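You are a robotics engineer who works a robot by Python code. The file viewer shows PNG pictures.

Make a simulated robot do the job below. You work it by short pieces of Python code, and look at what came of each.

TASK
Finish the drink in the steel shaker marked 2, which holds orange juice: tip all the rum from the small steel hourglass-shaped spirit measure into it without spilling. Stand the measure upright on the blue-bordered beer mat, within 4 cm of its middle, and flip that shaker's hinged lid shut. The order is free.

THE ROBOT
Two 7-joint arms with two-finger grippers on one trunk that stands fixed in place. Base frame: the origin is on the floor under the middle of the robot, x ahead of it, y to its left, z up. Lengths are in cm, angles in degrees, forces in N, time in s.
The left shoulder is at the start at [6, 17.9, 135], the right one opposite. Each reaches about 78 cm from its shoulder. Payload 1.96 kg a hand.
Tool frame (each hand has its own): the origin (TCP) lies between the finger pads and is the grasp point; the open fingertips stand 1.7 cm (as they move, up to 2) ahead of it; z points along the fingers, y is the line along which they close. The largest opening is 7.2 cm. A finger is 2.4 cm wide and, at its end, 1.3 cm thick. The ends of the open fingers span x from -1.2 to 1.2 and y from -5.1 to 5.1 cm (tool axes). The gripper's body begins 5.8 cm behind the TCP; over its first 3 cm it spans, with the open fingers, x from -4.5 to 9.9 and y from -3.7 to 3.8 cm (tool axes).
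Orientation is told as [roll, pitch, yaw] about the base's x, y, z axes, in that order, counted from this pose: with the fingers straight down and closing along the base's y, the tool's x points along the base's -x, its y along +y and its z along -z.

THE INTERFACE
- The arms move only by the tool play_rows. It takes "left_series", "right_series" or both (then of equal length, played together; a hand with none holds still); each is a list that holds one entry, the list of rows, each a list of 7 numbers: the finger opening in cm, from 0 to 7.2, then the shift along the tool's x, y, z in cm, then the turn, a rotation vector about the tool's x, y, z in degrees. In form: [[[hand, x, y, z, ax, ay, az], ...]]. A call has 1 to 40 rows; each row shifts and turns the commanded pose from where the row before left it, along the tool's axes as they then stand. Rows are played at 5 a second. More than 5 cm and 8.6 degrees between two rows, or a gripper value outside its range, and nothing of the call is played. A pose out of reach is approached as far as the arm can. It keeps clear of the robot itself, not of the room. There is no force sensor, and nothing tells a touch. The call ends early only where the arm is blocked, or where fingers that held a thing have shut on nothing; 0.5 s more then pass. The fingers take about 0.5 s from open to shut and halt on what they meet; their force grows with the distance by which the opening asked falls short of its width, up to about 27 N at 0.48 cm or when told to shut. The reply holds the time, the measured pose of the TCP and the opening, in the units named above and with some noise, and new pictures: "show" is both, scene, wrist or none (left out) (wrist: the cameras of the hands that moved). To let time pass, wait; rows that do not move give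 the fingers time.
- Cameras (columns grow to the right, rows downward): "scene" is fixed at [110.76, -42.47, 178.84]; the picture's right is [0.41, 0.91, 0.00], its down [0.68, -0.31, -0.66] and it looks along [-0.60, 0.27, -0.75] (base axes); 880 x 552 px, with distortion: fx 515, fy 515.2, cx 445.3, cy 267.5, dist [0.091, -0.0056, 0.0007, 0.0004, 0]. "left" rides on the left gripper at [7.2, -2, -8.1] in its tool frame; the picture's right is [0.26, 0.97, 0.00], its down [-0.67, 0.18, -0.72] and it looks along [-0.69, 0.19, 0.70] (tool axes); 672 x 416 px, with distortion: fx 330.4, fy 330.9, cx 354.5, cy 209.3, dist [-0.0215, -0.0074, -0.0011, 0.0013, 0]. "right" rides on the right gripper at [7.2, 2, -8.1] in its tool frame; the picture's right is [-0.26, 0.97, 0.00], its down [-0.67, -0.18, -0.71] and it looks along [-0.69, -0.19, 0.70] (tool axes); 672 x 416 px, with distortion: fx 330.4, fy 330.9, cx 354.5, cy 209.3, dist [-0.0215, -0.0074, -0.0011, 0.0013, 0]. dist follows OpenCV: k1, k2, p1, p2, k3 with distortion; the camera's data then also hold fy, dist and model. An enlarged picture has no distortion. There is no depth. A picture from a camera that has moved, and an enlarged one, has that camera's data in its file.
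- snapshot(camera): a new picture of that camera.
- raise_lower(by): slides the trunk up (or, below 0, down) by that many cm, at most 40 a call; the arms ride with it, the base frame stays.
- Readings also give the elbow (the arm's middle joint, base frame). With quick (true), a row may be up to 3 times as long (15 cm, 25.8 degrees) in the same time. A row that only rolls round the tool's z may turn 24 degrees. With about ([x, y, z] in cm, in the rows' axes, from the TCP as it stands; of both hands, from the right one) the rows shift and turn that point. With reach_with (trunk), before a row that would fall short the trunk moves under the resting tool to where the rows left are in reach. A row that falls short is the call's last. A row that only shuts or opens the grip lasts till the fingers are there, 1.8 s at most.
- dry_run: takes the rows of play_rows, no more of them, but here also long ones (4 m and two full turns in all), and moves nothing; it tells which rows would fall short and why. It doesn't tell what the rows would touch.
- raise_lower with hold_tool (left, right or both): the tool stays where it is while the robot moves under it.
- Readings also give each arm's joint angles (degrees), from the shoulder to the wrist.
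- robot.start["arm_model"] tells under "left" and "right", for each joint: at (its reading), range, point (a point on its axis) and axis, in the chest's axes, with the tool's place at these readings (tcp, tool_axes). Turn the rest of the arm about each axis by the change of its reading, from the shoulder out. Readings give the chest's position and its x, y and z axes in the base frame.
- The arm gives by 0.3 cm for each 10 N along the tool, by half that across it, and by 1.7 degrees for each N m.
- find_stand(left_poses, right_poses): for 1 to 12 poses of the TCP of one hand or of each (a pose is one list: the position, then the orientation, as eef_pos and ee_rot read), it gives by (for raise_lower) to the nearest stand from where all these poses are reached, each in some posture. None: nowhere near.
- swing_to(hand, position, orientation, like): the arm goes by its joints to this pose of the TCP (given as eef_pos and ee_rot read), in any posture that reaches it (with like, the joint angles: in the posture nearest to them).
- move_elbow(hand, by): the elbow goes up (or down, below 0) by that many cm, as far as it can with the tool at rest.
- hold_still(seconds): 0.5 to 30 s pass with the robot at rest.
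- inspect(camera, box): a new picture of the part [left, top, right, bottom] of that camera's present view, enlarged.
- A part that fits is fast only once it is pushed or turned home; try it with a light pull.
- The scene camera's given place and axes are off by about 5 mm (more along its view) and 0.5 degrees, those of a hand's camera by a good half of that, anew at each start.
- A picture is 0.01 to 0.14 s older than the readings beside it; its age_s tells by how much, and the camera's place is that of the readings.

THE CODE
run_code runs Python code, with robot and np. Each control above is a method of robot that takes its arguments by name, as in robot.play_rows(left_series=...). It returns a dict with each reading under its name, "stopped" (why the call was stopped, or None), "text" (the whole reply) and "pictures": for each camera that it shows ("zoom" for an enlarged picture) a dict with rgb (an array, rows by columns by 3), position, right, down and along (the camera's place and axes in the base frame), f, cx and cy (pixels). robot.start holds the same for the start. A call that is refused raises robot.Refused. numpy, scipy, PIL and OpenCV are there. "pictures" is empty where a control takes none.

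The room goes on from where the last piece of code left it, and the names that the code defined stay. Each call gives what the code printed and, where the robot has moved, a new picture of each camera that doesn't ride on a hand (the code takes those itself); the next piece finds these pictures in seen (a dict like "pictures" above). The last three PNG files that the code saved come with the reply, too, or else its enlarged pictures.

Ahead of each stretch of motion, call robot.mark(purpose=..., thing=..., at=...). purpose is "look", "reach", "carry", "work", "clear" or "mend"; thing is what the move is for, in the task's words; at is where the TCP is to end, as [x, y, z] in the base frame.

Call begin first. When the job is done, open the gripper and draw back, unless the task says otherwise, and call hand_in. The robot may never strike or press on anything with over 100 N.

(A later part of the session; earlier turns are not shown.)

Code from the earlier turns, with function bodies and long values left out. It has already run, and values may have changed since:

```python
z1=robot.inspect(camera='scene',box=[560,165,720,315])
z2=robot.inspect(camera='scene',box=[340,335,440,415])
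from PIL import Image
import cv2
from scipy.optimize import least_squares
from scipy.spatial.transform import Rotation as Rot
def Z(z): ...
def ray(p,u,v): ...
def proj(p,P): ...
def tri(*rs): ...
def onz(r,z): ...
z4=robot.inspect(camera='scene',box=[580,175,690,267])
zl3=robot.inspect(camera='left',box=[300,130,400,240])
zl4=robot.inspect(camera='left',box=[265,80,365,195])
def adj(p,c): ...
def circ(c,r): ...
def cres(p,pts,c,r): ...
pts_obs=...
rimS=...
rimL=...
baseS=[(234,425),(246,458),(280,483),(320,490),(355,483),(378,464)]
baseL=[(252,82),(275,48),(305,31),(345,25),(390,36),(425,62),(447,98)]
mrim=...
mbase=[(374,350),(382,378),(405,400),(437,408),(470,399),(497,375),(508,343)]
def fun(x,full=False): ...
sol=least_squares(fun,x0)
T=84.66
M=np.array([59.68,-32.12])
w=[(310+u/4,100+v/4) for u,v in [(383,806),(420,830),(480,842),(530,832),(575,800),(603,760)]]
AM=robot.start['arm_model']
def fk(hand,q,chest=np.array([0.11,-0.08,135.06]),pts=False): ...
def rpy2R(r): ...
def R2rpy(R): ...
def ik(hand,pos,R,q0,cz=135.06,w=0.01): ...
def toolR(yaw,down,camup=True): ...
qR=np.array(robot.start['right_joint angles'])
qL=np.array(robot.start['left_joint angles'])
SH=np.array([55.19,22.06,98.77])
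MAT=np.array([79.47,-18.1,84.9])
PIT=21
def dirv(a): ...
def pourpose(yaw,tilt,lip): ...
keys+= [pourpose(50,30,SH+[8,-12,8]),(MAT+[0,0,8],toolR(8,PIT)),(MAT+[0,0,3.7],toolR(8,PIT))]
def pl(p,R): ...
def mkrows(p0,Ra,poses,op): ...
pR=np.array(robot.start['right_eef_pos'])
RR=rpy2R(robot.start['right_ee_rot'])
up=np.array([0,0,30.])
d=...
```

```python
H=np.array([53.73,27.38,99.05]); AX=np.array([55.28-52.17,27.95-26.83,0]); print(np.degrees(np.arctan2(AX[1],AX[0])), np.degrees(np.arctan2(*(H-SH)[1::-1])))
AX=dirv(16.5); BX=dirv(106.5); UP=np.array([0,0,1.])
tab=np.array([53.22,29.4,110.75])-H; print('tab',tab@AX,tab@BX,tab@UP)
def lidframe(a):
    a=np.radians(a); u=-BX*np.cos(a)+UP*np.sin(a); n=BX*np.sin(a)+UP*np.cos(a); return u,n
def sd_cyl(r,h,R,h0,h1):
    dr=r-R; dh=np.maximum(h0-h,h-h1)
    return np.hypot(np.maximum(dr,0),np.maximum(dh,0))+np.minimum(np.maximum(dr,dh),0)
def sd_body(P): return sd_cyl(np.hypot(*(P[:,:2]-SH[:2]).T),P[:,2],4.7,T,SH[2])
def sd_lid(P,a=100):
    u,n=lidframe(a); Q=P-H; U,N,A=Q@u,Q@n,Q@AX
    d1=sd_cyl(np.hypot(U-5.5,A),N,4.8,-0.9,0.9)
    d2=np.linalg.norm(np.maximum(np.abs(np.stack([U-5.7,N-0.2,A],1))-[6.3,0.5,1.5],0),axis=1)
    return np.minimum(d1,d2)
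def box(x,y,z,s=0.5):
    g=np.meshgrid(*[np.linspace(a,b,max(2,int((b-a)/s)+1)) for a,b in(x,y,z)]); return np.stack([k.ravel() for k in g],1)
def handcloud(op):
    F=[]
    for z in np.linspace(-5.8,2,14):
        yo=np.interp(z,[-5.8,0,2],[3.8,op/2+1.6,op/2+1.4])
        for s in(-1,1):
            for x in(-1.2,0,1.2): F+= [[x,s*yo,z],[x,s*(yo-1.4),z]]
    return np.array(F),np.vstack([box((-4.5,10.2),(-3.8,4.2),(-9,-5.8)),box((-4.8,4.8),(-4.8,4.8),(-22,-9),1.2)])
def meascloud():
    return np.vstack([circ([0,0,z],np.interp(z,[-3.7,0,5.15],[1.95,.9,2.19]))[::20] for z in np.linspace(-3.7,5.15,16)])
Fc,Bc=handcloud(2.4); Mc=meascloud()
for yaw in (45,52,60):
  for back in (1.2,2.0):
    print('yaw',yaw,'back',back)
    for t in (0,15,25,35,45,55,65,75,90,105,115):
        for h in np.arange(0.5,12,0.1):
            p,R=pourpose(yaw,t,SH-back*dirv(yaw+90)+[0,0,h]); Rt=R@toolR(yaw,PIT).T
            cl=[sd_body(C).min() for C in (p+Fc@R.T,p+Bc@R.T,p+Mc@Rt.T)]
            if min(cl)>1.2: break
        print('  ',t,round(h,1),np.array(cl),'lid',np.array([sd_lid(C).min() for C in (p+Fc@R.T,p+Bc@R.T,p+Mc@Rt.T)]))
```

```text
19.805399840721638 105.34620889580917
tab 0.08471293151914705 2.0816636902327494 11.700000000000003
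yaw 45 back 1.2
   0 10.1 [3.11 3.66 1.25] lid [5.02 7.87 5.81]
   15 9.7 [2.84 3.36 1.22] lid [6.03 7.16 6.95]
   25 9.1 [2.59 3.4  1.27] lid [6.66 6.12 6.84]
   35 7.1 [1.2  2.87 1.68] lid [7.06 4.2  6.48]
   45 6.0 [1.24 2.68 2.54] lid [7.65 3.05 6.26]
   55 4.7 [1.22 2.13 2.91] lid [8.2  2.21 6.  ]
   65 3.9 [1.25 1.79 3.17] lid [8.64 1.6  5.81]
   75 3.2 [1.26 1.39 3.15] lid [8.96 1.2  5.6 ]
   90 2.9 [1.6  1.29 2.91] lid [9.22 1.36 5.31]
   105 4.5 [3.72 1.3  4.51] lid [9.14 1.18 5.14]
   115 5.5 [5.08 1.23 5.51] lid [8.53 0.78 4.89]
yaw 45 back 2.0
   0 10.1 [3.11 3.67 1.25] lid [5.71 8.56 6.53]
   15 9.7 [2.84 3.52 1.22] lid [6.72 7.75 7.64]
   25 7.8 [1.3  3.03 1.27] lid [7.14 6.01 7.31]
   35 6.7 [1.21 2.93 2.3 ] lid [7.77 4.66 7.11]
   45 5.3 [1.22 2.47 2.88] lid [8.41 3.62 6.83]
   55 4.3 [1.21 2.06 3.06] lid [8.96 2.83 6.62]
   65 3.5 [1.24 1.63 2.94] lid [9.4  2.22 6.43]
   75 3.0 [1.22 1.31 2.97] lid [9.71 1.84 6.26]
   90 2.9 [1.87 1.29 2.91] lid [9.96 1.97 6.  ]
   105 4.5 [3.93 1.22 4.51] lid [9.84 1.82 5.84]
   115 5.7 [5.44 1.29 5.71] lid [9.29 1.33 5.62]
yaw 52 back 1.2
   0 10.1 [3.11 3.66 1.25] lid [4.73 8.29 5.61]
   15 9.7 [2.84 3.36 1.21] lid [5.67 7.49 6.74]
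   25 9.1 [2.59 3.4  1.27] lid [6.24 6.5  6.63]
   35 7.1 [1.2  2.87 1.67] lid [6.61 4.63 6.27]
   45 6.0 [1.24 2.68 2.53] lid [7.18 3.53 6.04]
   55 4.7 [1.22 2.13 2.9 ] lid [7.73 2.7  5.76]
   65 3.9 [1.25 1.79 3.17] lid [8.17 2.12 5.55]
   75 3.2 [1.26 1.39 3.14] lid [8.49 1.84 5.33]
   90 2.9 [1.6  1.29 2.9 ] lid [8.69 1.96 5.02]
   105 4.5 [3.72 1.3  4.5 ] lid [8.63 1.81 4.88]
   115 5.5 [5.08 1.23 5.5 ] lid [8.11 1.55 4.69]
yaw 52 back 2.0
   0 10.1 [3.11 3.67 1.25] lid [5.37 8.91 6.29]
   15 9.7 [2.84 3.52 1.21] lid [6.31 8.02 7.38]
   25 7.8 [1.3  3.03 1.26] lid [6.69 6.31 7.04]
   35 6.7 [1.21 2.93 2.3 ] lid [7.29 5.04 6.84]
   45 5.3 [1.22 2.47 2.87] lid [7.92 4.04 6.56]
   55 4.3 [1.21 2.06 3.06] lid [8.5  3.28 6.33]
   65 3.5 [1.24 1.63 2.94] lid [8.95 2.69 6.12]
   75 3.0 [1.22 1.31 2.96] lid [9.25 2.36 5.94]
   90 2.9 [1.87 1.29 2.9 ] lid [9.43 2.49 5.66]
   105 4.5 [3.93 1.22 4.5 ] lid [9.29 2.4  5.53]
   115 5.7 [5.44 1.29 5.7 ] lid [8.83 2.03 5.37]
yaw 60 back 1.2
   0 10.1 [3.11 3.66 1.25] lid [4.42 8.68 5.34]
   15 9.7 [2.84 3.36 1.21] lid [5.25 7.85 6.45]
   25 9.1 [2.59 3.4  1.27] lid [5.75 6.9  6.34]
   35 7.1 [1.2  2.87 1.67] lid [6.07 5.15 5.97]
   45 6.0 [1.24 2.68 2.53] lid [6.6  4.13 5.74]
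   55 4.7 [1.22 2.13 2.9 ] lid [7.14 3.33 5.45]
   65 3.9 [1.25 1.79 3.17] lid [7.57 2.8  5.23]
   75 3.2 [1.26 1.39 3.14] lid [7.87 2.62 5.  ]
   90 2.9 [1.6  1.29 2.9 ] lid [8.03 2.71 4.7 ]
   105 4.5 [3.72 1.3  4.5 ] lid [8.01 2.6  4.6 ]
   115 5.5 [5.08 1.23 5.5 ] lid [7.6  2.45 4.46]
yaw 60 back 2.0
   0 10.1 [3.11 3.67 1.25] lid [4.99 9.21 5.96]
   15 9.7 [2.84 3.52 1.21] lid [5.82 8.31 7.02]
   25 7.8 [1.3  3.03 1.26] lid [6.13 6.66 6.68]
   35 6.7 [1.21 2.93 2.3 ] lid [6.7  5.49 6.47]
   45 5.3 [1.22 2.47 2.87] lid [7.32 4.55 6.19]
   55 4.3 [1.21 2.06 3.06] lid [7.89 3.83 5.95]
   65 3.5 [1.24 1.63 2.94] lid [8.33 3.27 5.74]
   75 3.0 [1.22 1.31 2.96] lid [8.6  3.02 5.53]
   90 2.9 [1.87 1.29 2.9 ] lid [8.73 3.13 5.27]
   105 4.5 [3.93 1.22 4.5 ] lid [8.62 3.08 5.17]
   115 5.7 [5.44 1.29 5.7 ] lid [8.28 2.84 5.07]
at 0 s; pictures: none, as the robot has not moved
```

```python
def swivel(hand,q):
    P=fk(hand,q,pts=True)[2]; s,e,w=P[1],P[3],P[5]; d=(w-s)/np.linalg.norm(w-s)
    u=UP-d*d[2]; u/=np.linalg.norm(u); r=np.cross(d,u)
    return np.degrees(np.arctan2((e-s)@r,(e-s)@u))
def iks(hand,pos,R,q0,cz,sw):
    lo,hi=np.array(AM[hand]['range']).T; ch=np.array([0.11,-0.08,cz])
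    def f(q):
        p,Rr=fk(hand,q,ch)
        return np.r_[p-pos,np.degrees(Rot.from_matrix(Rr@R.T).as_rotvec())*0.5,0.02*(swivel(hand,q)-sw)]
    s=least_squares(f,np.clip(q0,lo+1,hi-1),bounds=(lo,hi))
    return s.x,np.linalg.norm(s.fun[:6])
print(swivel('right',qR),swivel('left',qL))
GY=0
keys=[(np.array([*M,88.4])-10*toolR(GY,PIT)[:,2]+[0,0,1],toolR(GY,PIT)),(np.array([*M,88.4]),toolR(GY,PIT)),(np.array([59,-10,103]),toolR(22,PIT))]
for t,h in((0,10.5),(30,7),(60,4),(90,3.2),(112,4.5)):
    keys.append(pourpose(55,t,SH-1.8*dirv(145)+[0,0,h]))
keys+= [pourpose(40,30,SH+[8,-12,8]),(MAT+[-.5,0,8],toolR(3,PIT)),(MAT+[-.5,0,3.7],toolR(3,PIT))]
for sw in (0,20,35,50):
    q=np.array([40,50,30,115,0,-37,150.]); print(sw)
    for p,R in keys:
        q,e=iks('right',p,R,q,106,sw); P=fk('right',q,np.array([0,0,106]),True)[2]
        print(p,q.round(0),round(e,2),round(swivel('right',q)),P[3].round(0),P[5].round(0))
up=np.array([0,0,29.])
path=[(np.array([38,-42,127.]),toolR(-90,80))]+[(p+up,R) for p,R in keys]
print(robot.dry_run(right_series=[mkrows(pR,RR,path,7.2)])['text'])
```

```text
-51.16438295826901 -0.06548017042566039
0
[ 50.34 -32.12  92.98] [ 63.  36.  36. 130. -31. -42. 172.] 0.03 20 [ 16. -33. 126.] [ 33. -32. 100.]
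[ 59.68 -32.12  88.4 ] [ 44.  51.  26. 107. -27. -38. 172.] 0.03 21 [ 23. -33. 121.] [ 42. -32.  95.]
[ 59 -10 103] [ 41.  30.  50. 116. -20. -21. 172.] 0.04 22 [ 19. -26. 128.] [ 43. -16. 110.]
[ 58.46  19.77 104.12] [  6.  54.  55.  82. -38.  -1. 172.] 0.11 42 [ 29. -18. 120.] [ 48.   6. 111.]
[ 60.33  18.46 102.4 ] [-24.  42.   9.  84. -35. -20. 172.] 0.01 6 [ 25.  -9. 124.] [ 47.   6. 108.]
[ 61.21  17.84 102.09] [-31.  44.   0.  86. -10. -30. 126.] 0.0 0 [ 24.  -7. 123.] [ 46.   7. 105.]
[ 60.88  18.07 104.16] [-33.  45.   0.  88.  -2. -43.  91.] 0.0 0 [ 24.  -6. 123.] [ 45.   8. 104.]
[ 59.9   18.76 107.23] [-34.  44.   0.  89.  -2. -50.  71.] 0.0 0 [ 23.  -6. 123.] [ 45.   8. 105.]
[ 66.06   6.63 103.4 ] [-20.  39.   0.  86. -28. -20. 172.] 0.0 0 [ 24. -11. 125.] [ 50.  -2. 109.]
[ 78.97 -18.1   92.9 ] [  7.  71.  13.  50.  -5.  -8. 172.] 0.03 12 [ 32. -20. 112.] [ 61. -19. 100.]
[ 78.97 -18.1   88.6 ] [  7.  77.  14.  45.  -7. -10. 172.] 0.04 14 [ 33. -20. 109.] [ 61. -19.  95.]
20
[ 50.34 -32.12  92.98] [ 63.  36.  36. 130. -31. -42. 172.] 0.0 20 [ 16. -33. 126.] [ 33. -32. 100.]
[ 59.68 -32.12  88.4 ] [ 44.  51.  26. 107. -27. -38. 172.] 0.0 21 [ 23. -33. 120.] [ 42. -32.  95.]
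[ 59 -10 103] [ 41.  30.  50. 116. -20. -21. 172.] 0.0 22 [ 19. -26. 128.] [ 43. -16. 110.]
[ 58.46  19.77 104.12] [  7.  54.  56.  82. -38.  -1. 172.] 0.06 42 [ 29. -18. 120.] [ 48.   6. 111.]
[ 60.33  18.46 102.4 ] [-10.  45.  29.  84. -22. -15. 146.] 0.0 20 [ 27. -13. 123.] [ 47.   6. 108.]
[ 61.21  17.84 102.09] [-12.  48.  28.  86.  -3. -29. 100.] 0.0 20 [ 27. -12. 122.] [ 46.   7. 105.]
[ 60.88  18.07 104.16] [-13.  48.  27.  88.  -3. -42.  72.] 0.0 20 [ 27. -11. 122.] [ 45.   8. 104.]
[ 59.9   18.76 107.23] [-13.  47.  28.  89.  -6. -49.  54.] 0.0 20 [ 27. -11. 122.] [ 45.   8. 105.]
[ 66.06   6.63 103.4 ] [  2.  43.  30.  86.  -4. -16. 131.] 0.0 20 [ 27. -17. 124.] [ 50.  -2. 109.]
[ 78.97 -18.1   92.9 ] [ 10.  72.  21.  50.   9.  -8. 151.] 0.0 20 [ 32. -21. 112.] [ 61. -19. 100.]
[ 78.97 -18.1   88.6 ] [  9.  78.  20.  45.  -1. -10. 160.] 0.0 20 [ 33. -21. 108.] [ 61. -19.  95.]
35
[ 50.34 -32.12  92.98] [ 78.  45.  52. 130. -25. -36. 155.] 0.0 35 [ 13. -38. 124.] [ 33. -32. 100.]
[ 59.68 -32.12  88.4 ] [ 57.  58.  41. 107. -23. -34. 156.] 0.0 35 [ 21. -37. 118.] [ 42. -32.  95.]
[ 59 -10 103] [ 52.  39.  64. 116.  -1. -19. 143.] 0.0 35 [ 19. -30. 126.] [ 43. -16. 110.]
[ 58.46  19.77 104.12] [  7.  54.  56.  82. -38.  -1. 172.] 0.02 42 [ 29. -18. 120.] [ 48.   5. 111.]
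[ 60.33  18.46 102.4 ] [  1.  52.  47.  84.   3. -14. 109.] 0.0 35 [ 29. -16. 121.] [ 47.   6. 108.]
[ 61.21  17.84 102.09] [ -0.  54.  45.  86.   3. -29.  81.] 0.0 35 [ 29. -15. 120.] [ 46.   7. 105.]
[ 60.88  18.07 104.16] [ -2.  55.  45.  88.  -3. -42.  58.] 0.0 35 [ 29. -15. 120.] [ 45.   8. 104.]
[ 59.9   18.76 107.23] [ -2.  54.  45.  89.  -9. -48.  41.] 0.0 35 [ 29. -15. 120.] [ 45.   8. 105.]
[ 66.06   6.63 103.4 ] [ 13.  50.  48.  86.  17. -17.  97.] 0.0 35 [ 28. -20. 122.] [ 50.  -2. 109.]
[ 78.97 -18.1   92.9 ] [ 17.  75.  36.  50.  30. -10. 115.] 0.0 35 [ 32. -24. 110.] [ 61. -19. 100.]
[ 78.97 -18.1   88.6 ] [ 15.  81.  35.  45.  14. -11. 130.] 0.0 35 [ 33. -23. 107.] [ 61. -19.  95.]
50
[ 50.34 -32.12  92.98] [ 88.  57.  63. 130. -16. -32. 133.] 0.0 50 [ 10. -41. 119.] [ 33. -32. 100.]
[ 59.68 -32.12  88.4 ] [ 66.  67.  53. 107. -16. -30. 136.] 0.0 50 [ 19. -40. 115.] [ 42. -32.  95.]
[ 59 -10 103] [ 59.  52.  76. 116.  22. -21. 109.] 0.0 50 [ 20. -35. 122.] [ 43. -16. 110.]
[ 58.46  19.77 104.12] [10. 59. 63. 82. 80. -4. 48.] 0.0 50 [ 30. -19. 119.] [ 48.   5. 111.]
[ 60.33  18.46 102.4 ] [  9.  61.  61.  84.  26. -16.  73.] 0.0 50 [ 30. -19. 118.] [ 47.   6. 108.]
[ 61.21  17.84 102.09] [  7.  63.  60.  86.   8. -30.  61.] 0.0 50 [ 31. -18. 117.] [ 46.   7. 105.]
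[ 60.88  18.07 104.16] [  6.  64.  59.  88.  -4. -41.  43.] 0.0 50 [ 31. -18. 117.] [ 45.   8. 104.]
[ 59.9   18.76 107.23] [  6.  63.  60.  89. -12. -46.  28.] 0.0 50 [ 31. -18. 117.] [ 45.   8. 105.]
[ 66.06   6.63 103.4 ] [ 21.  59.  63.  86.  31. -21.  70.] 0.0 50 [ 29. -24. 119.] [ 50.  -2. 109.]
[ 78.97 -18.1   92.9 ] [ 22.  79.  51.  50.  39. -13.  92.] 0.0 50 [ 32. -25. 109.] [ 61. -19. 100.]
[ 78.97 -18.1   88.6 ] [ 20.  85.  49.  45.  25. -12. 105.] 0.0 50 [ 32. -24. 106.] [ 61. -19.  95.]
right hand would fall short: row 9, 10 (row 9: the arm would meet the robot's body; short by 3.0 cm and 21.0 degrees; another posture of the arm reaches the last pose; with reach_with the robot looks for a place from which the rows are in reach)
at 0 s; pictures: scene
```

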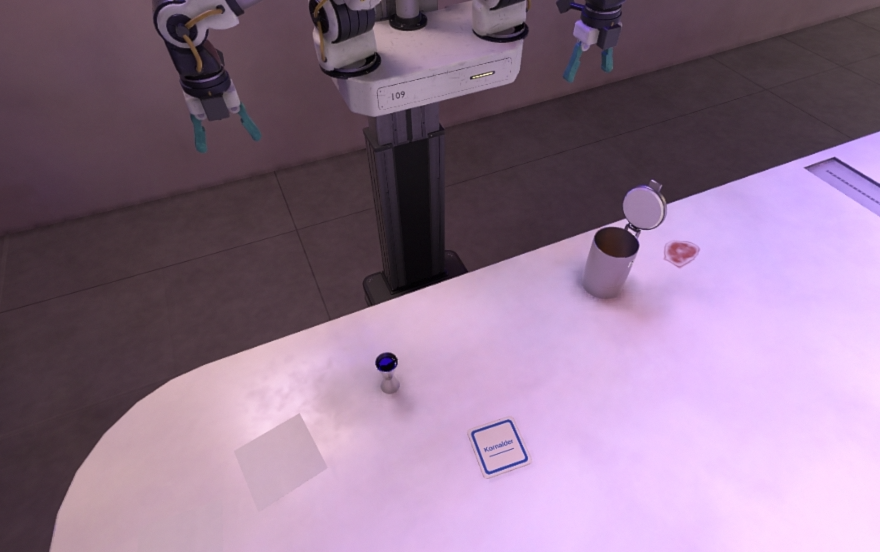

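```python
pre=np.array([49.4,-32.1,123.0]); Rg=toolR(0,PIT)
q,e=iks('right',pre,Rg,np.array([85,55,60,130,-20,-33,140.]),135.06,47); print(q,e)
robot.mark(purpose='reach',thing='spirit measure',at=[59.7,-32.1,88.4])
r=robot.swing_to(hand='right',position=pre.tolist(),orientation=R2rpy(Rg).tolist(),like=q.tolist())
print(r['text'])
```

```text
[ 89.65  53.51  63.45 132.62 -17.31 -31.56 137.67] 3.387884774784755e-13
time_s: 4.1
left_eef_pos: [33.29, 22.46, 127.21]
left_ee_rot: [0.1, 0.1, 0.0]
left_opening: 7.18
left_joint angles: [9.6, -6.2, -0.3, 133.2, -0.1, 53.1, -9.9]
left_elbow: [6.43, 17.98, 162.1]
right_eef_pos: [49.56, -32.23, 122.92]
right_ee_rot: [0.2, 69.0, -179.9]
right_opening: 7.21
right_joint angles: [91.1, 55.0, 64.9, 132.8, -15.6, -31.0, 134.5]
right_elbow: [8.63, -40.76, 149.4]
trunk travel left (down, up): [-89.5, 9.5]
chest position: [0.09, -0.12, 135.01]
chest axes: [[1.0, 0.0, -0.001], [0.0, 1.0, 0.0007], [0.001, -0.0007, 1.0]]
at 4 s; pictures: scene
```

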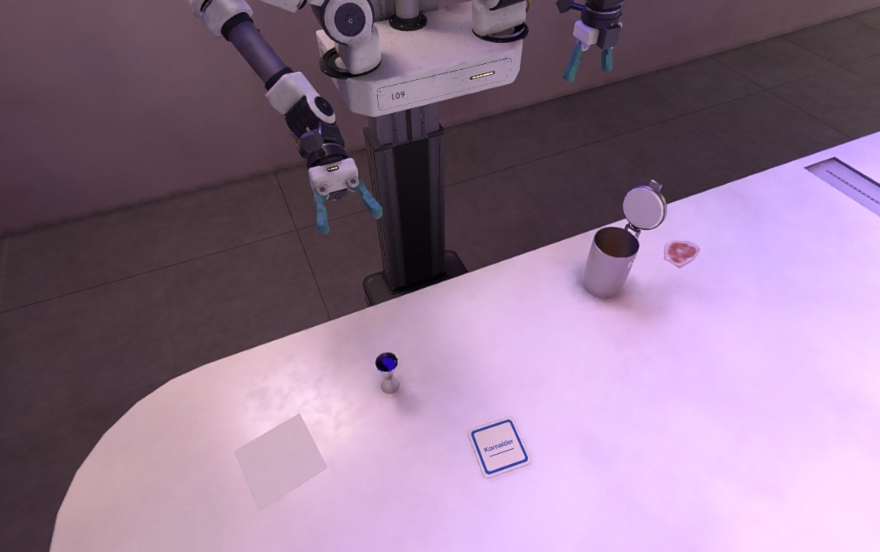

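```python
def cur(r,h='right'): return np.array(r[h+'_eef_pos']),rpy2R(r[h+'_ee_rot'])
pR,RR=cur(r)
keys=[(np.array([*M,88.4]),toolR(0,PIT)),(np.array([59,-10,103]),toolR(18,PIT))]
for t,h,y in((0,10.5,42),(30,7,48),(60,4,54),(90,3.2,57),(112,4.5,58)):
    keys.append(pourpose(y,t,SH-1.8*dirv(y+90)+[0,0,h]))
keys+= [pourpose(40,30,SH+[8,-12,8]),(MAT+[-.5,0,8],toolR(0,PIT)),(MAT+[-.5,0,3.7],toolR(0,PIT))]
print(robot.dry_run(right_series=[mkrows(pR,RR,[(p+up,R) for p,R in keys],7.2)])['text'])
s1=robot.snapshot(camera='right')['pictures']['right']
Image.fromarray(s1['rgb']).save('r1.png')
uv=proj(s1,[*M,89])[0]; print(uv)
zr2=robot.inspect(camera='right',box=[int(uv[0]-55),int(uv[1]-35),int(uv[0]+55),int(uv[1]+35)])
Image.fromarray(Z(zr2)['rgb']).save('r2.png')
zs5=robot.inspect(camera='scene',box=[250,90,420,245])
Image.fromarray(Z(zs5)['rgb']).save('r3.png')
```

```text
every row is in reach
[407.22 229.97]
at 4 s; pictures: scene, r1.png, r2.png, r3.png
```

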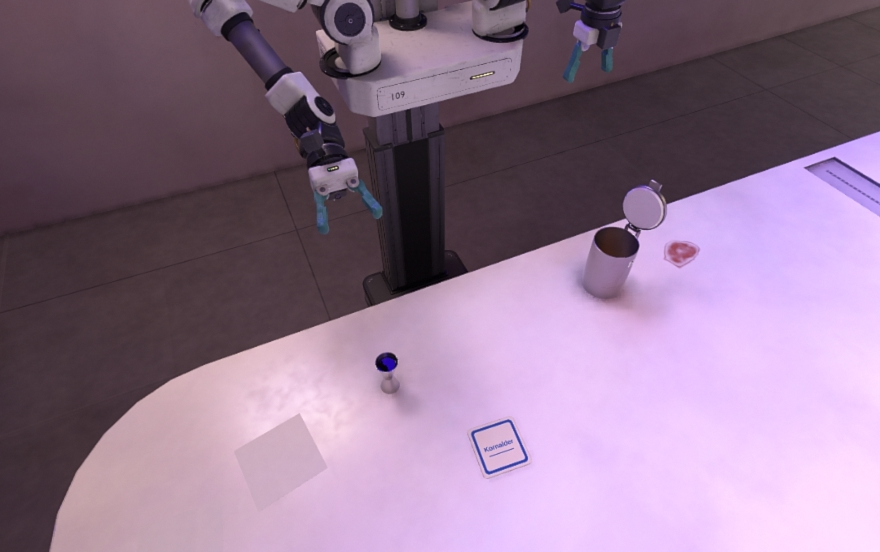

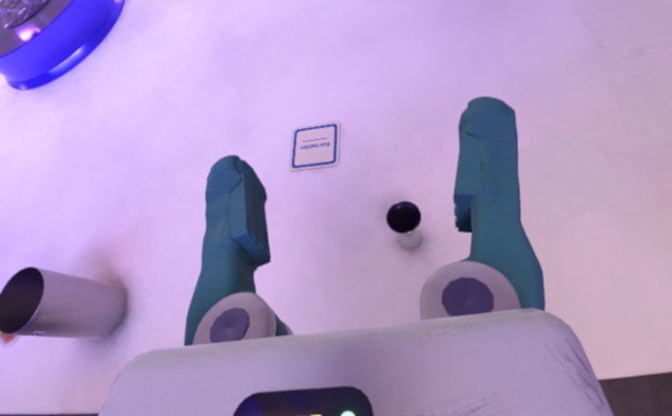

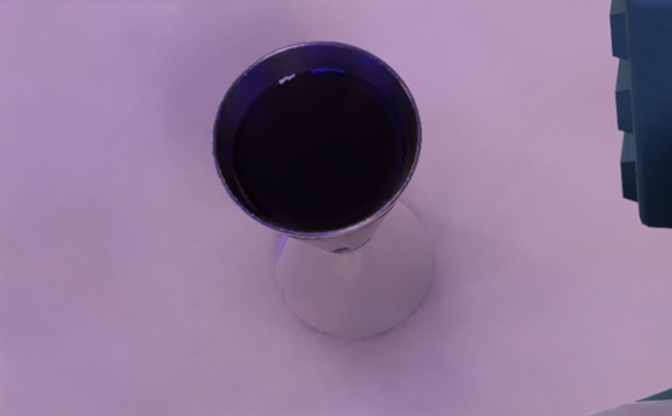

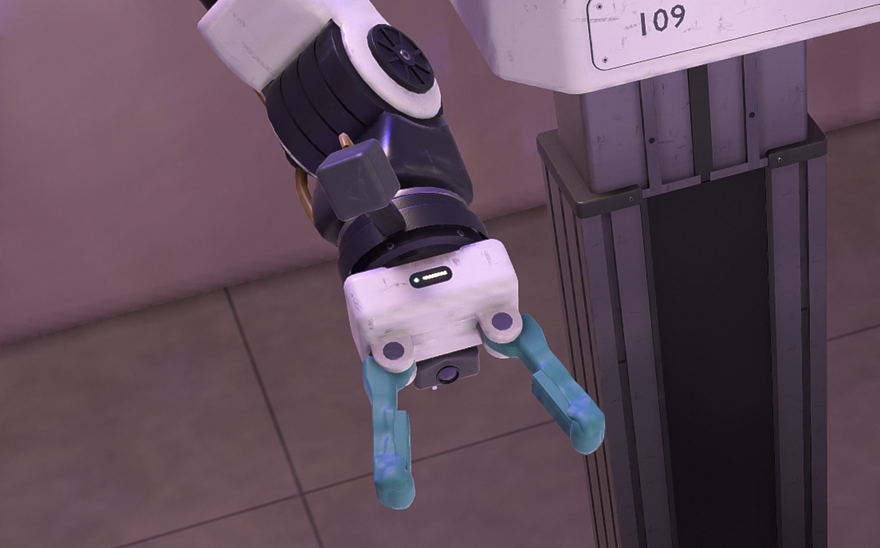

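```python
r=robot.raise_lower(by=-29); print(r['text'])
s2=robot.snapshot(camera='right')['pictures']['right']
def overlay(p,curves,name,sc=1):
    im=np.ascontiguousarray(p['rgb']).copy()
    if sc!=1: im=cv2.resize(im,None,fx=sc,fy=sc,interpolation=cv2.INTER_CUBIC)
    for C in curves:
        for u,v in proj(p,C):
            if abs(u)<5000 and abs(v)<5000: cv2.circle(im,(int(round((u+.5)*sc-.5)),int(round((v+.5)*sc-.5))),1,(0,255,0),-1)
    Image.fromarray(im).save(name)
mc=lambda M:[circ([*M,93.54],2.19)[::15],circ([*M,88.38],.9)[::30],circ([*M,T],1.95)[::15]]
overlay(s2,mc(M),'r1.png',2)
uv=proj(s2,[*M,89.8])[0]; print(uv)
zr3=robot.inspect(camera='right',box=[int(uv[0]-80),max(0,int(uv[1]-95)),int(uv[0]+80),int(uv[1]+95)])
Image.fromarray(Z(zr3)['rgb']).resize((1344,832),Image.BICUBIC).save('r2.png')
```

```text
time_s: 8.1
left_eef_pos: [33.28, 22.52, 98.3]
left_ee_rot: [0.1, 0.1, 0.0]
left_opening: 7.18
left_joint angles: [9.5, -6.2, -0.4, 133.1, -0.1, 53.1, -9.9]
left_elbow: [6.54, 17.88, 133.28]
right_eef_pos: [49.52, -32.21, 93.94]
right_ee_rot: [0.0, 68.9, 180.0]
right_opening: 7.21
right_joint angles: [90.9, 55.0, 64.9, 132.7, -15.4, -31.0, 134.4]
right_elbow: [9.05, -40.72, 120.01]
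trunk travel left (down, up): [-60.5, 38.5]
chest position: [0.2, -0.02, 106.07]
chest axes: [[1.0, 0.0, -0.001], [0.0, 1.0, 0.0007], [0.001, -0.0007, 1.0]]
[354.48  65.47]
at 8 s; pictures: scene, r1.png, r2.png
```

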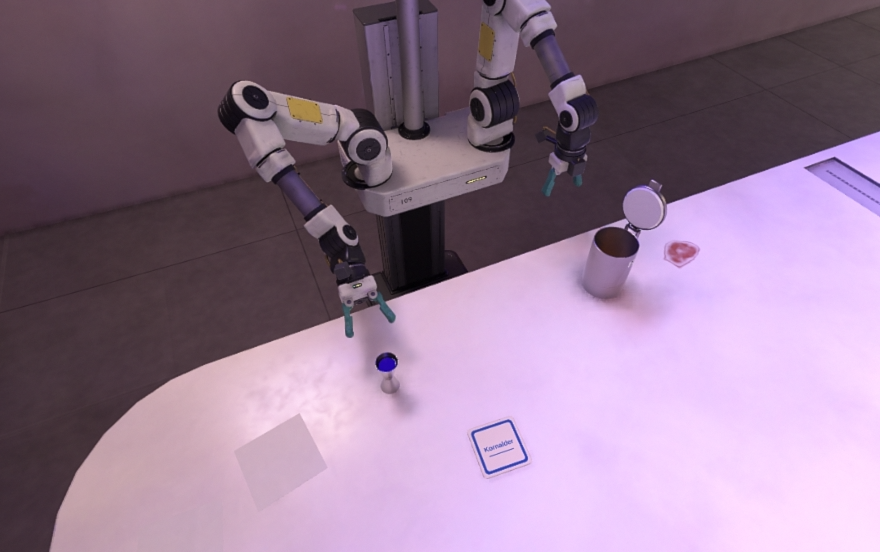

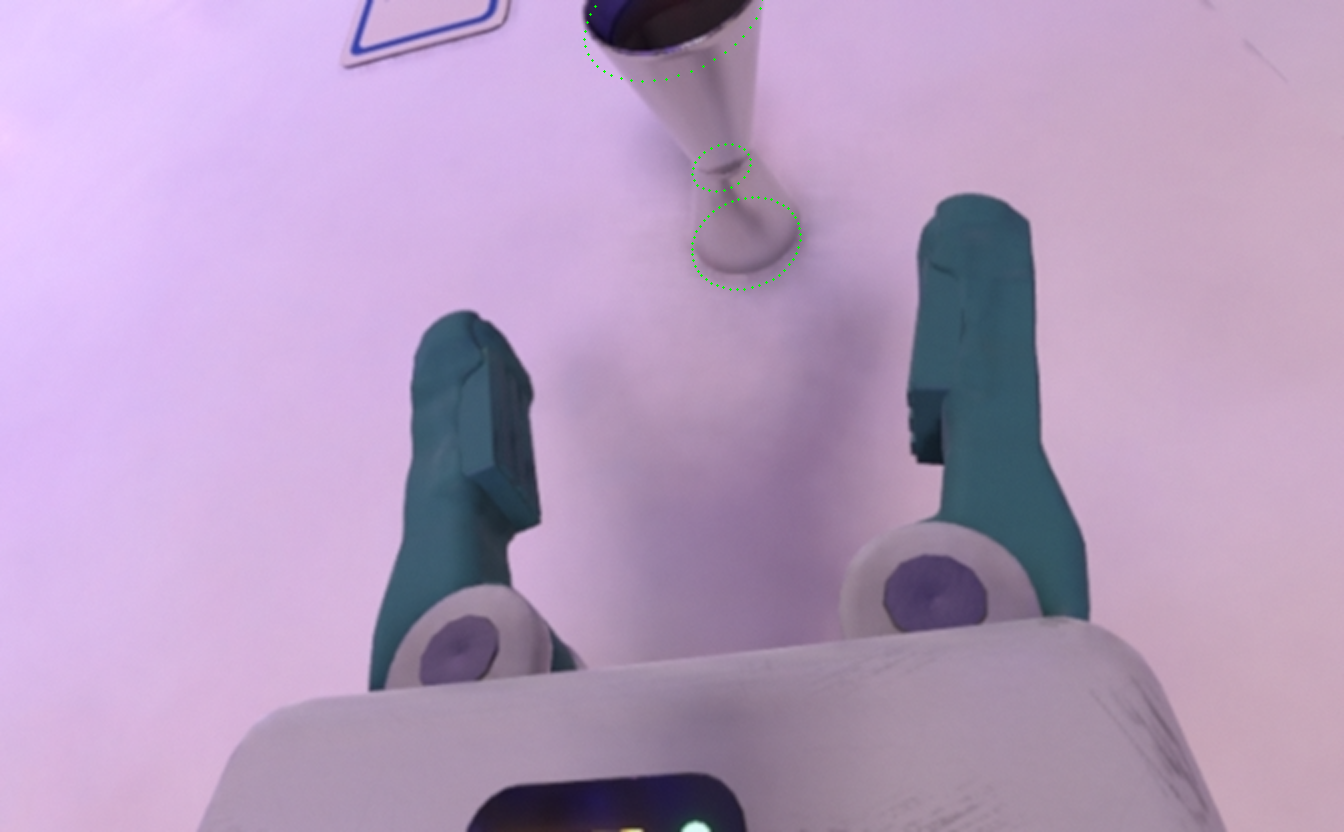

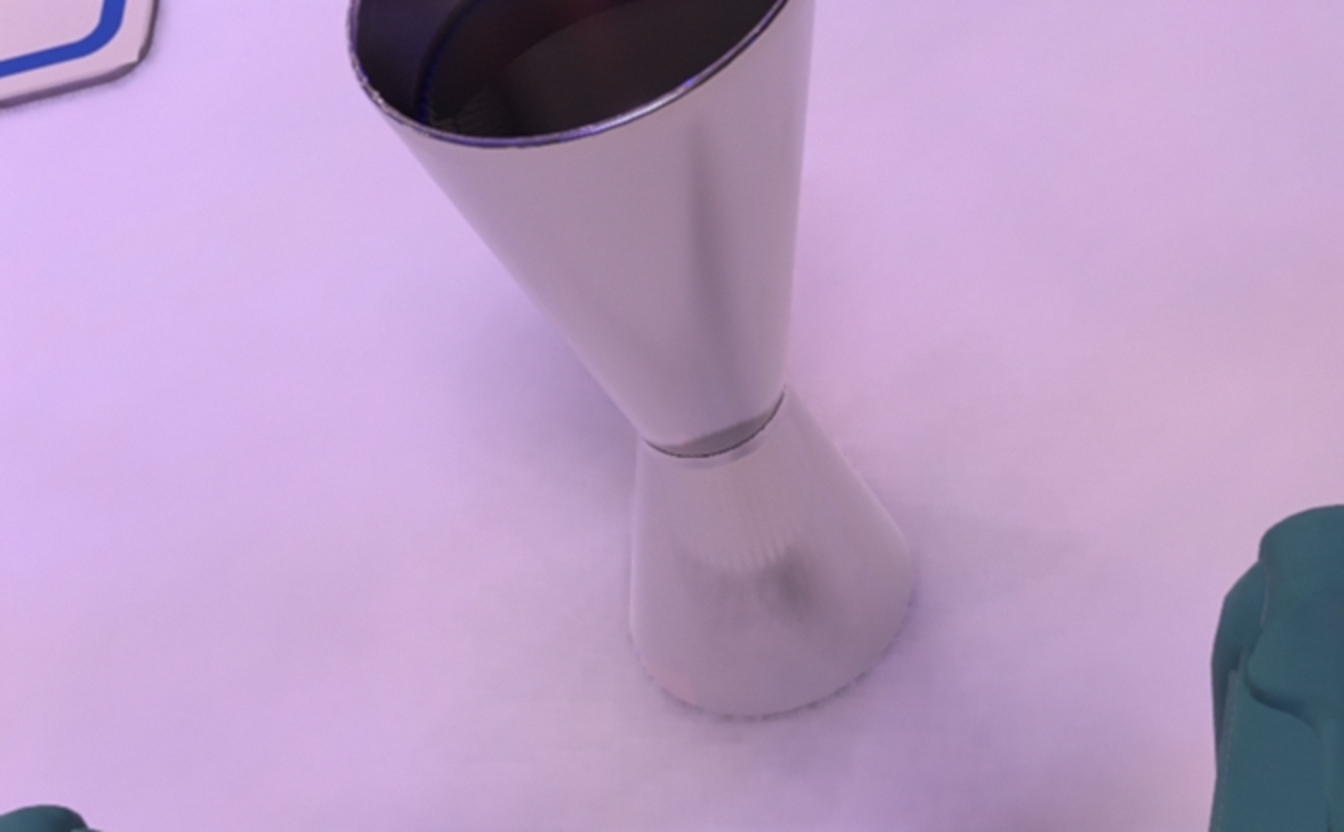

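```python
def adjc(p,c):
    B=np.stack([p['right'],p['down'],p['along']],1)
    return adj(p,np.r_[B@c[:3],B@c[3:]])
h2=lambda L:[((u+.5)/2-.5,(v+.5)/2-.5) for u,v in L]
r3rim=h2([(348,30),(358,75),(385,113),(440,139),(510,148),(580,139),(650,114),(720,72),(770,25)])
r3w=h2([(648,443),(670,454),(700,457),(735,449),(765,427),(782,402)])
r3b=h2([(629,625),(645,670),(690,706),(750,717),(810,705),(865,672),(902,625),(914,580)])
r2rim=[(212,148),(222,100),(258,60),(320,41),(375,56),(410,92),(422,135),(411,180),(375,220),(315,239),(262,225),(225,190)]
r2b=[(275,265),(285,300),(312,328),(355,338),(398,325),(425,296),(434,258),(425,225)]
def fun2(x,full=False):
    cs={'s':x[0:6],'l':x[6:12],'r':x[12:18]}
    sx,sy,sz,sr_,sb,T,mx,my,mz,mr,mb,wz,wr=x[18:31]
    res=list(x[0:3]/[.4,.4,.7])+list(x[3:6]/0.4)+list(x[6:9]/0.25)+list(x[9:12]/0.3)+list(x[12:15]/0.25)+list(x[15:18]/0.3)
    P=[]
    for i,ob in enumerate(pts_obs):
        rs=[ray(adjc(Z(z),cs[c]),u,v) for c,z,u,v in ob]
        X,_=tri(*rs); P.append(X)
        for o,d in rs: res+=list(np.cross(X-o,d)/0.2)
        if i<5: res.append((X[2]-T-0.25)/0.2)
    for z,c,pts,cen,rad,sg in [(z4,'s',rimS,[sx,sy,sz],sr_,.1),(zl4,'l',rimL,[sx,sy,sz],sr_,.1),(z1,'s',baseS,[sx,sy,T],sb,.15),(zl4,'l',baseL,[sx,sy,T],sb,.15),
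        (z2,'s',mrim,[mx,my,mz],mr,.08),(z2,'s',mbase,[mx,my,T],mb,.08),(z2,'s',w,[mx,my,wz],wr,.08),
        (zr2,'r',r2rim,[mx,my,mz],mr,.1),(zr2,'r',r2b,[mx,my,T],mb,.1),
        (zr3,'r',r3rim,[mx,my,mz],mr,.05),(zr3,'r',r3b,[mx,my,T],mb,.05),(zr3,'r',r3w,[mx,my,wz],wr,.05)]:
        res+=list(cres(adjc(Z(z),cs[c]),pts,np.array(cen),rad)/sg)
    if full: return P
    return np.array(res)
pts_obs.append([('s',z4,392,300),('l',zl3,336,99)])
sol2=least_squares(fun2,np.r_[np.zeros(18),sol.x[18:],88.4,.9])
print(sol2.x[:18].reshape(3,6)); print(sol2.x[18:]); print(np.array(fun2(sol2.x,True))); print(sol2.cost, np.abs(sol2.fun).max())
cov=np.linalg.inv(sol2.jac.T@sol2.jac); print(np.sqrt(np.diag(cov))[18:])
print(Z(zr3)['position'],s2['position'],Z(zr3)['along'],s2['along'])
```

```text
[[-0.26  0.23  0.5   0.03 -0.17  0.11]
 [-0.13  0.06 -0.15  0.04 -0.11 -0.16]
 [-0.16  0.35  0.16  0.15  0.21 -0.12]]
[ 55.04  21.77  99.12   4.66   4.6   85.14  59.5  -32.11  93.87   2.18
   1.94  88.73   0.89]
[[ 80.23 -20.69  85.32]
 [ 80.71 -15.93  85.34]
 [ 75.14 -13.18  85.35]
 [ 84.17 -14.08  85.32]
 [ 74.19 -22.28  85.34]
 [ 51.99  28.77 110.96]
 [ 54.16  29.39 111.01]
 [ 52.03  26.51  99.4 ]]
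8.48813672228016 1.410552404239536
[0.21 0.19 0.23 0.03 0.08 0.23 0.15 0.08 0.21 0.02 0.02 0.23 0.05]
[ 44.66 -34.1  103.57] [ 44.66 -34.1  103.57] [ 0.4   0.19 -0.9 ] [ 0.4   0.19 -0.9 ]
at 8 s; pictures: none, as the robot has not moved
```

```python
CS,CL,CR=sol2.x[:18].reshape(3,6)
SH=sol2.x[18:21].copy(); T=sol2.x[23]; M=sol2.x[24:26].copy(); WZ=sol2.x[29]; MAT=np.array([79.18,-18.18,85.34]); H=H+[-0.14,-0.31,0.35]
from scipy.spatial.transform import Slerp
def ease(t): return 0.5-0.5*np.cos(np.pi*np.asarray(t))
def slerp(Ra,Rb,s): return Ra@Rot.from_rotvec(s*Rot.from_matrix(Ra.T@Rb).as_rotvec()).as_matrix()
def bez(P,s):
    P=[np.array(p,float) for p in P]
    while len(P)>1: P=[(1-s)*a+s*b for a,b in zip(P[:-1],P[1:])]
    return P[0]
pR,RR=cur(r); Rg=toolR(0,PIT)
G=np.array([*M,WZ])+0.2*Rg[:,2]
n=10; ss=ease(np.arange(1,n+1)/n)
poses=[(bez([pR,G-5*Rg[:,2],G],s),slerp(RR,Rg,s)) for s in ss]
rows=mkrows(pR,RR,poses,[7.2-2.4*min(1,1.3*s) for s in ss])
robot.mark(purpose='reach',thing='spirit measure',at=G.tolist())
r=robot.play_rows(right_series=[rows],show='wrist'); print(G,r['text'])
mc=lambda M:[circ([*M,93.87],2.18)[::15],circ([*M,WZ],.89)[::30],circ([*M,T],1.94)[::15]]
overlay(adjc(r['pictures']['right'],CR),mc(M),'r1.png',2)
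zs6=robot.inspect(camera='scene',box=[330,320,440,410]); Image.fromarray(Z(zs6)['rgb']).save('r2.png')
```

```text
[ 59.69 -32.11  88.66] time_s: 11.1
left_eef_pos: [33.35, 22.53, 98.3]
left_ee_rot: [0.1, 0.1, 0.0]
left_opening: 7.18
left_joint angles: [9.5, -6.2, -0.4, 133.3, -0.1, 53.0, -9.8]
left_elbow: [6.54, 17.88, 133.28]
right_eef_pos: [59.59, -31.99, 88.57]
right_ee_rot: [-0.5, 68.8, 179.6]
right_opening: 4.8
right_joint angles: [69.2, 69.3, 56.3, 107.9, -13.0, -29.1, 129.8]
right_elbow: [17.73, -41.02, 113.8]
right joints allow a turn about the tool's z of: [150.0, -360.0]
trunk travel left (down, up): [-60.5, 38.5]
chest position: [0.24, -0.02, 106.07]
chest axes: [[1.0, 0.0, -0.0014], [0.0, 1.0, 0.0007], [0.0014, -0.0007, 1.0]]
at 11 s; pictures: scene, r1.png, r2.png
```

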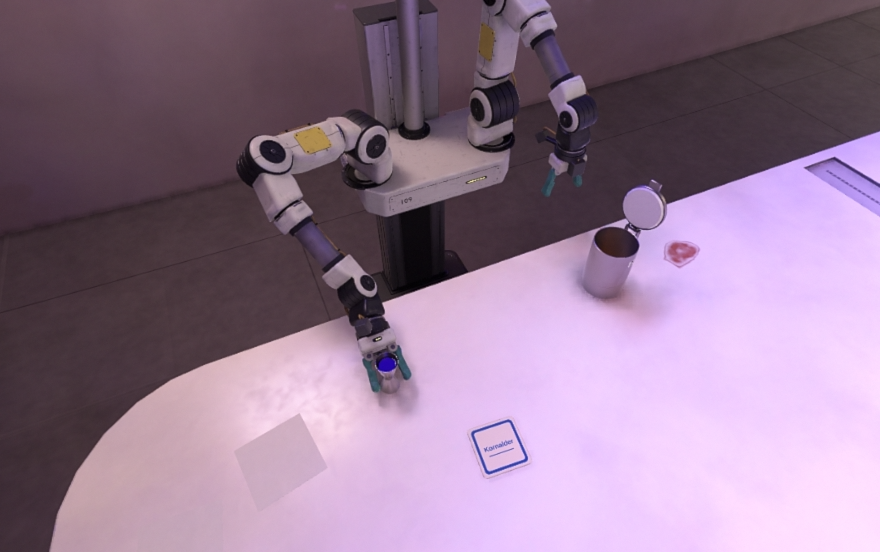

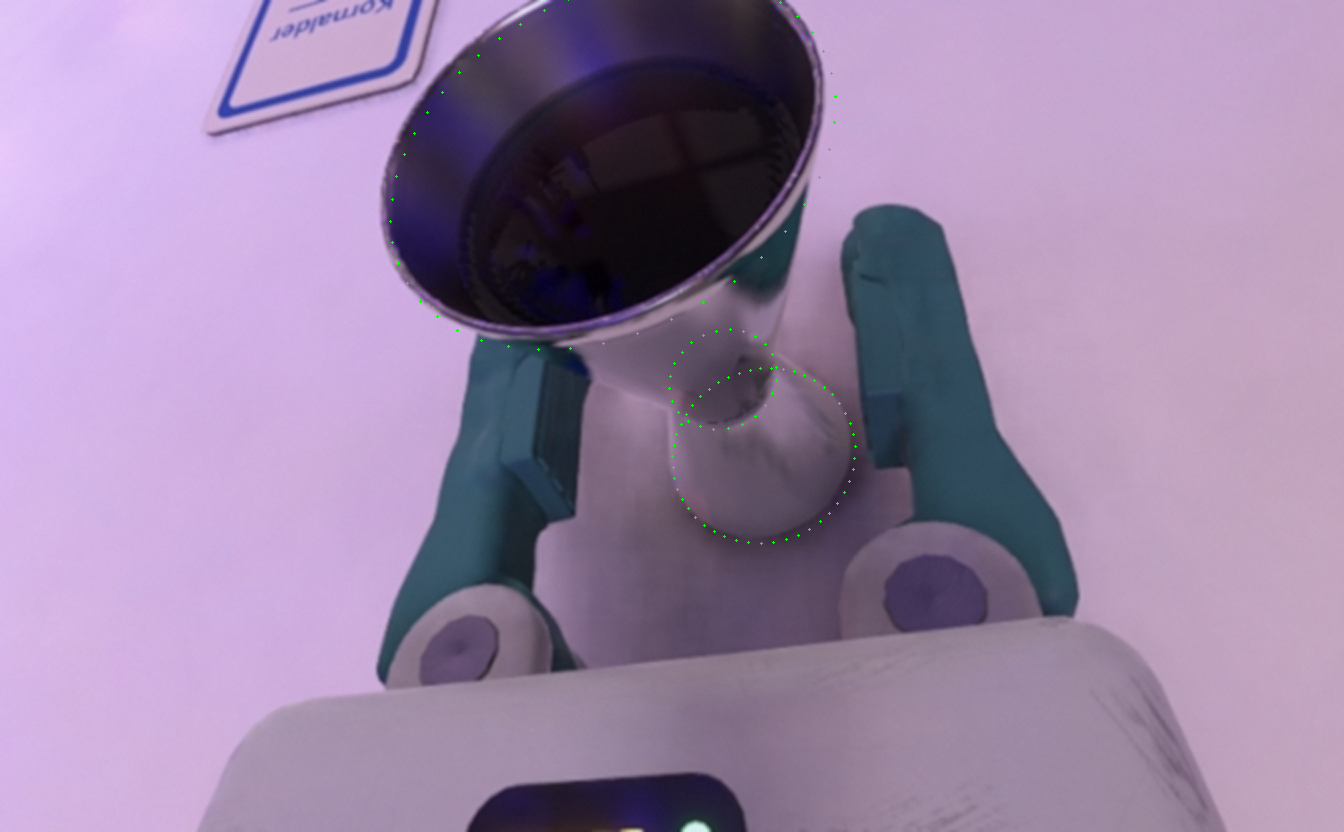

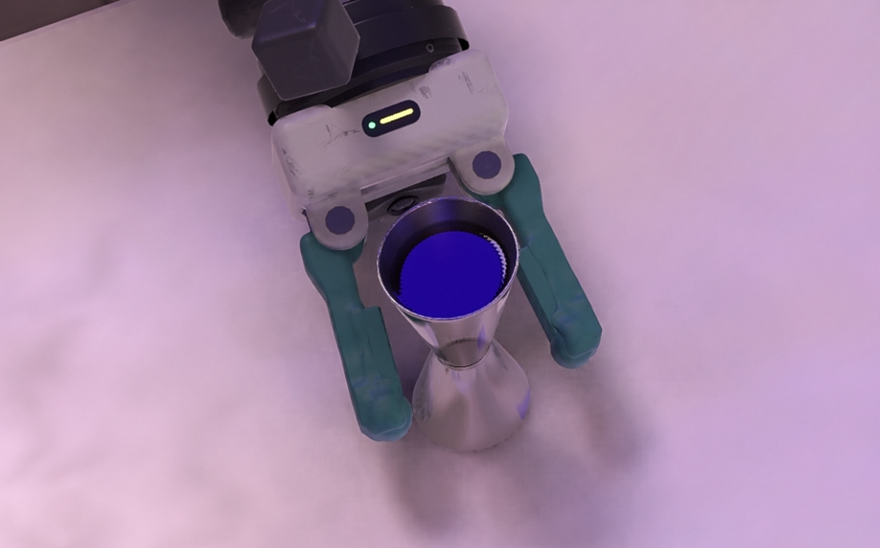

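```python
pR,RR=cur(r); pc=adjc(r['pictures']['right'],CR)
def ontool(p,u,v,x,pR,RR):
    o,d=ray(p,u,v); o=RR.T@(o-pR); d=RR.T@d
    return o+d*(x-o[0])/d[0]
for nm,(u,v),x in [('knL',(459,651),1.7),('knR',(935,595),1.7),('padR rear',(866,393),1.1),('padR front',(852,285),1.1),('padL rear',(531,456),1.1),('padL front',(545,360),1.1),('padR rear low',(875,466),-1.1),('padL rear low',(574,516),-1.1)]:
    print(nm,ontool(pc,u/2,v/2,x,pR,RR))
print('waist in tool',RR.T@(np.array([*M,WZ])-pR))
rim=h2([(381,205),(398,135),(450,66),(520,8),(800,15),(823,80),(812,160),(770,232),(690,292),(600,327),(520,337),(450,318),(398,268)])
s=least_squares(lambda x:cres(pc,rim,x,2.18),[*M,93.9]); print(s.x,s.fun,RR.T@(s.x-pR))
```

```text
knL [ 1.7  -2.24 -5.2 ]
knR [ 1.7   2.32 -5.25]
padR rear [ 1.1   2.2  -2.09]
padR front [1.1  2.38 0.21]
padL rear [ 1.1  -2.38 -2.09]
padL front [ 1.1  -2.56 -0.  ]
padR rear low [-1.1   2.24 -1.48]
padL rear low [-1.1  -2.78 -1.48]
waist in tool [ 0.12  0.12 -0.14]
[ 59.58 -32.06  93.95] [ 0.01  0.02 -0.03  0.02 -0.   -0.03  0.    0.04  0.01 -0.01  0.   -0.01
 -0.02] [ 5.01  0.05 -1.95]
at 11 s; pictures: none, as the robot has not moved
```

```python
d=RR.T@np.array([0.1,-0.07,0.15])/2
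rows=[[3.8,*d,0,0,0],[3.1,*d,0,0,0],[2.7,0,0,0,0,0,0],[2.35,0,0,0,0,0,0],[2.0,0,0,0,0,0,0],[1.5,0,0,0,0,0,0]]
r=robot.play_rows(right_series=[[list(map(float,x)) for x in rows]],show='wrist'); print(r['text'])
overlay(adjc(r['pictures']['right'],CR),mc(M),'r1.png',2)
zs6=robot.inspect(camera='scene',box=[330,320,440,410]); Image.fromarray(Z(zs6)['rgb']).save('r2.png')
```

```text
time_s: 13.3
left_eef_pos: [33.34, 22.54, 98.29]
left_ee_rot: [0.1, 0.1, 0.0]
left_opening: 7.18
left_joint angles: [9.5, -6.2, -0.4, 133.3, -0.1, 53.0, -9.8]
left_elbow: [6.54, 17.88, 133.28]
right_eef_pos: [59.66, -32.11, 88.94]
right_ee_rot: [-0.4, 69.1, 179.7]
right_opening: 1.54
right_joint angles: [69.3, 69.3, 56.5, 107.8, -13.1, -28.9, 129.8]
right_elbow: [17.78, -40.93, 113.81]
right joints allow a turn about the tool's z of: [150.0, -360.0]
trunk travel left (down, up): [-60.5, 38.5]
chest position: [0.23, -0.01, 106.07]
chest axes: [[1.0, 0.0, -0.0012], [0.0, 1.0, 0.0006], [0.0012, -0.0006, 1.0]]
at 14 s; pictures: scene, r1.png, r2.png
```

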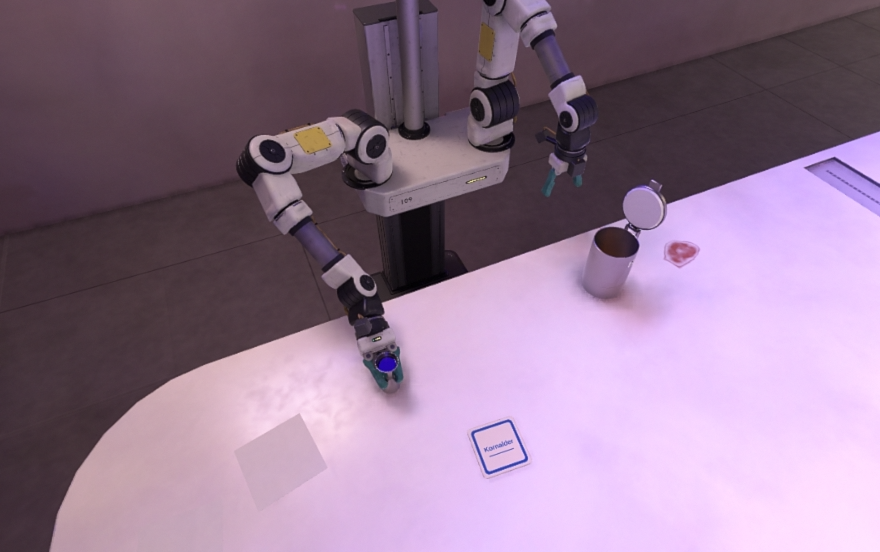

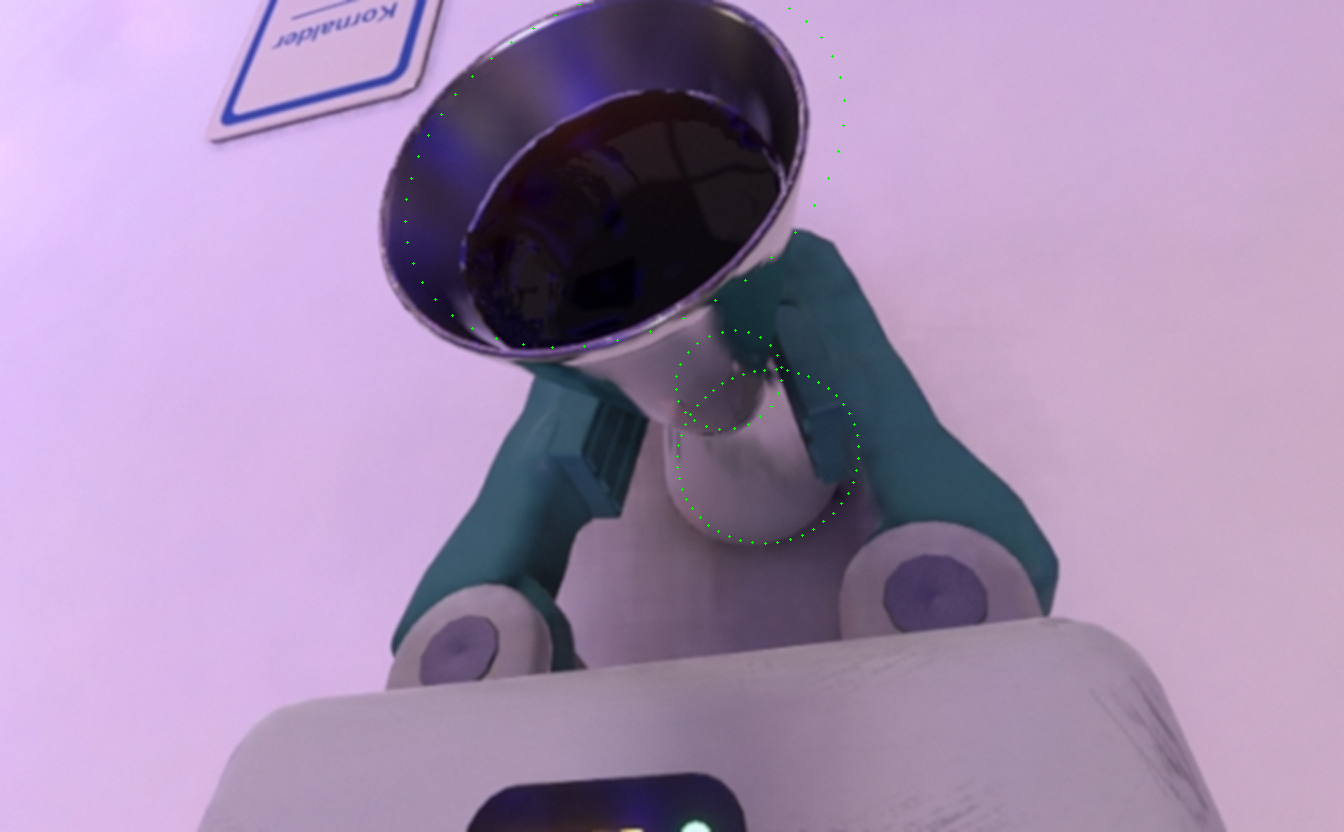

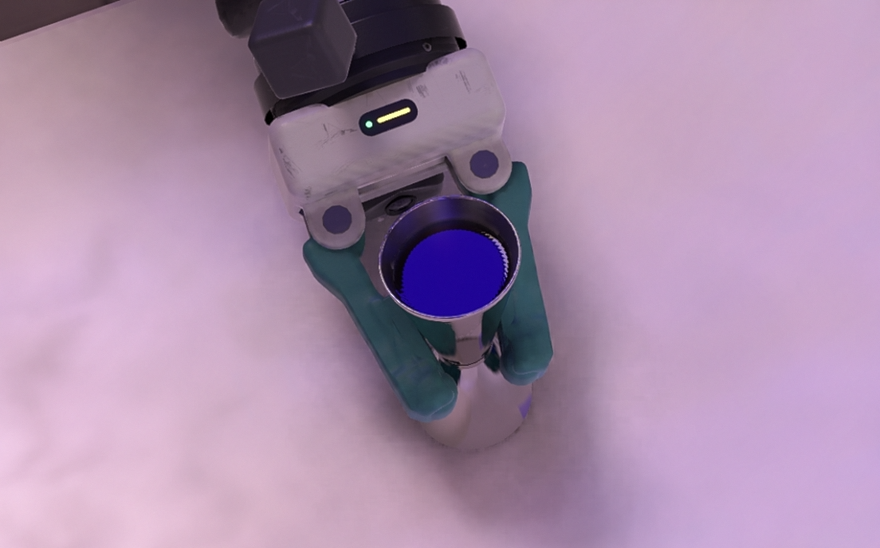

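```python
r=robot.play_rows(right_series=[[[1.2,0,0,0,0,0,0],[0,0,0,0,0,0,0]]],show='wrist'); print(r['text'])
overlay(adjc(r['pictures']['right'],CR),mc(M),'r1.png',2)
zs6=robot.inspect(camera='scene',box=[330,320,440,410]); Image.fromarray(Z(zs6)['rgb']).save('r2.png')
zz=robot.inspect(camera='right',box=[240,100,480,290]); Image.fromarray(Z(zz)['rgb']).resize((1344,832),Image.BICUBIC).save('r3.png')
```

```text
time_s: 14.6
left_eef_pos: [33.34, 22.54, 98.29]
left_ee_rot: [0.1, 0.1, 0.0]
left_opening: 7.18
left_joint angles: [9.5, -6.2, -0.4, 133.3, -0.1, 53.0, -9.8]
left_elbow: [6.54, 17.88, 133.28]
right_eef_pos: [59.66, -32.08, 88.91]
right_ee_rot: [-0.5, 68.9, 179.7]
right_opening: 1.54
right_joint angles: [69.2, 69.2, 56.4, 107.8, -12.8, -28.8, 129.8]
right_elbow: [17.98, -41.15, 113.64]
right joints allow a turn about the tool's z of: [150.0, -360.0]
trunk travel left (down, up): [-60.5, 38.5]
chest position: [0.24, -0.02, 106.07]
chest axes: [[1.0, 0.0, -0.0013], [0.0, 1.0, 0.0006], [0.0013, -0.0006, 1.0]]
at 15 s; pictures: scene, r1.png, r2.png, r3.png
```

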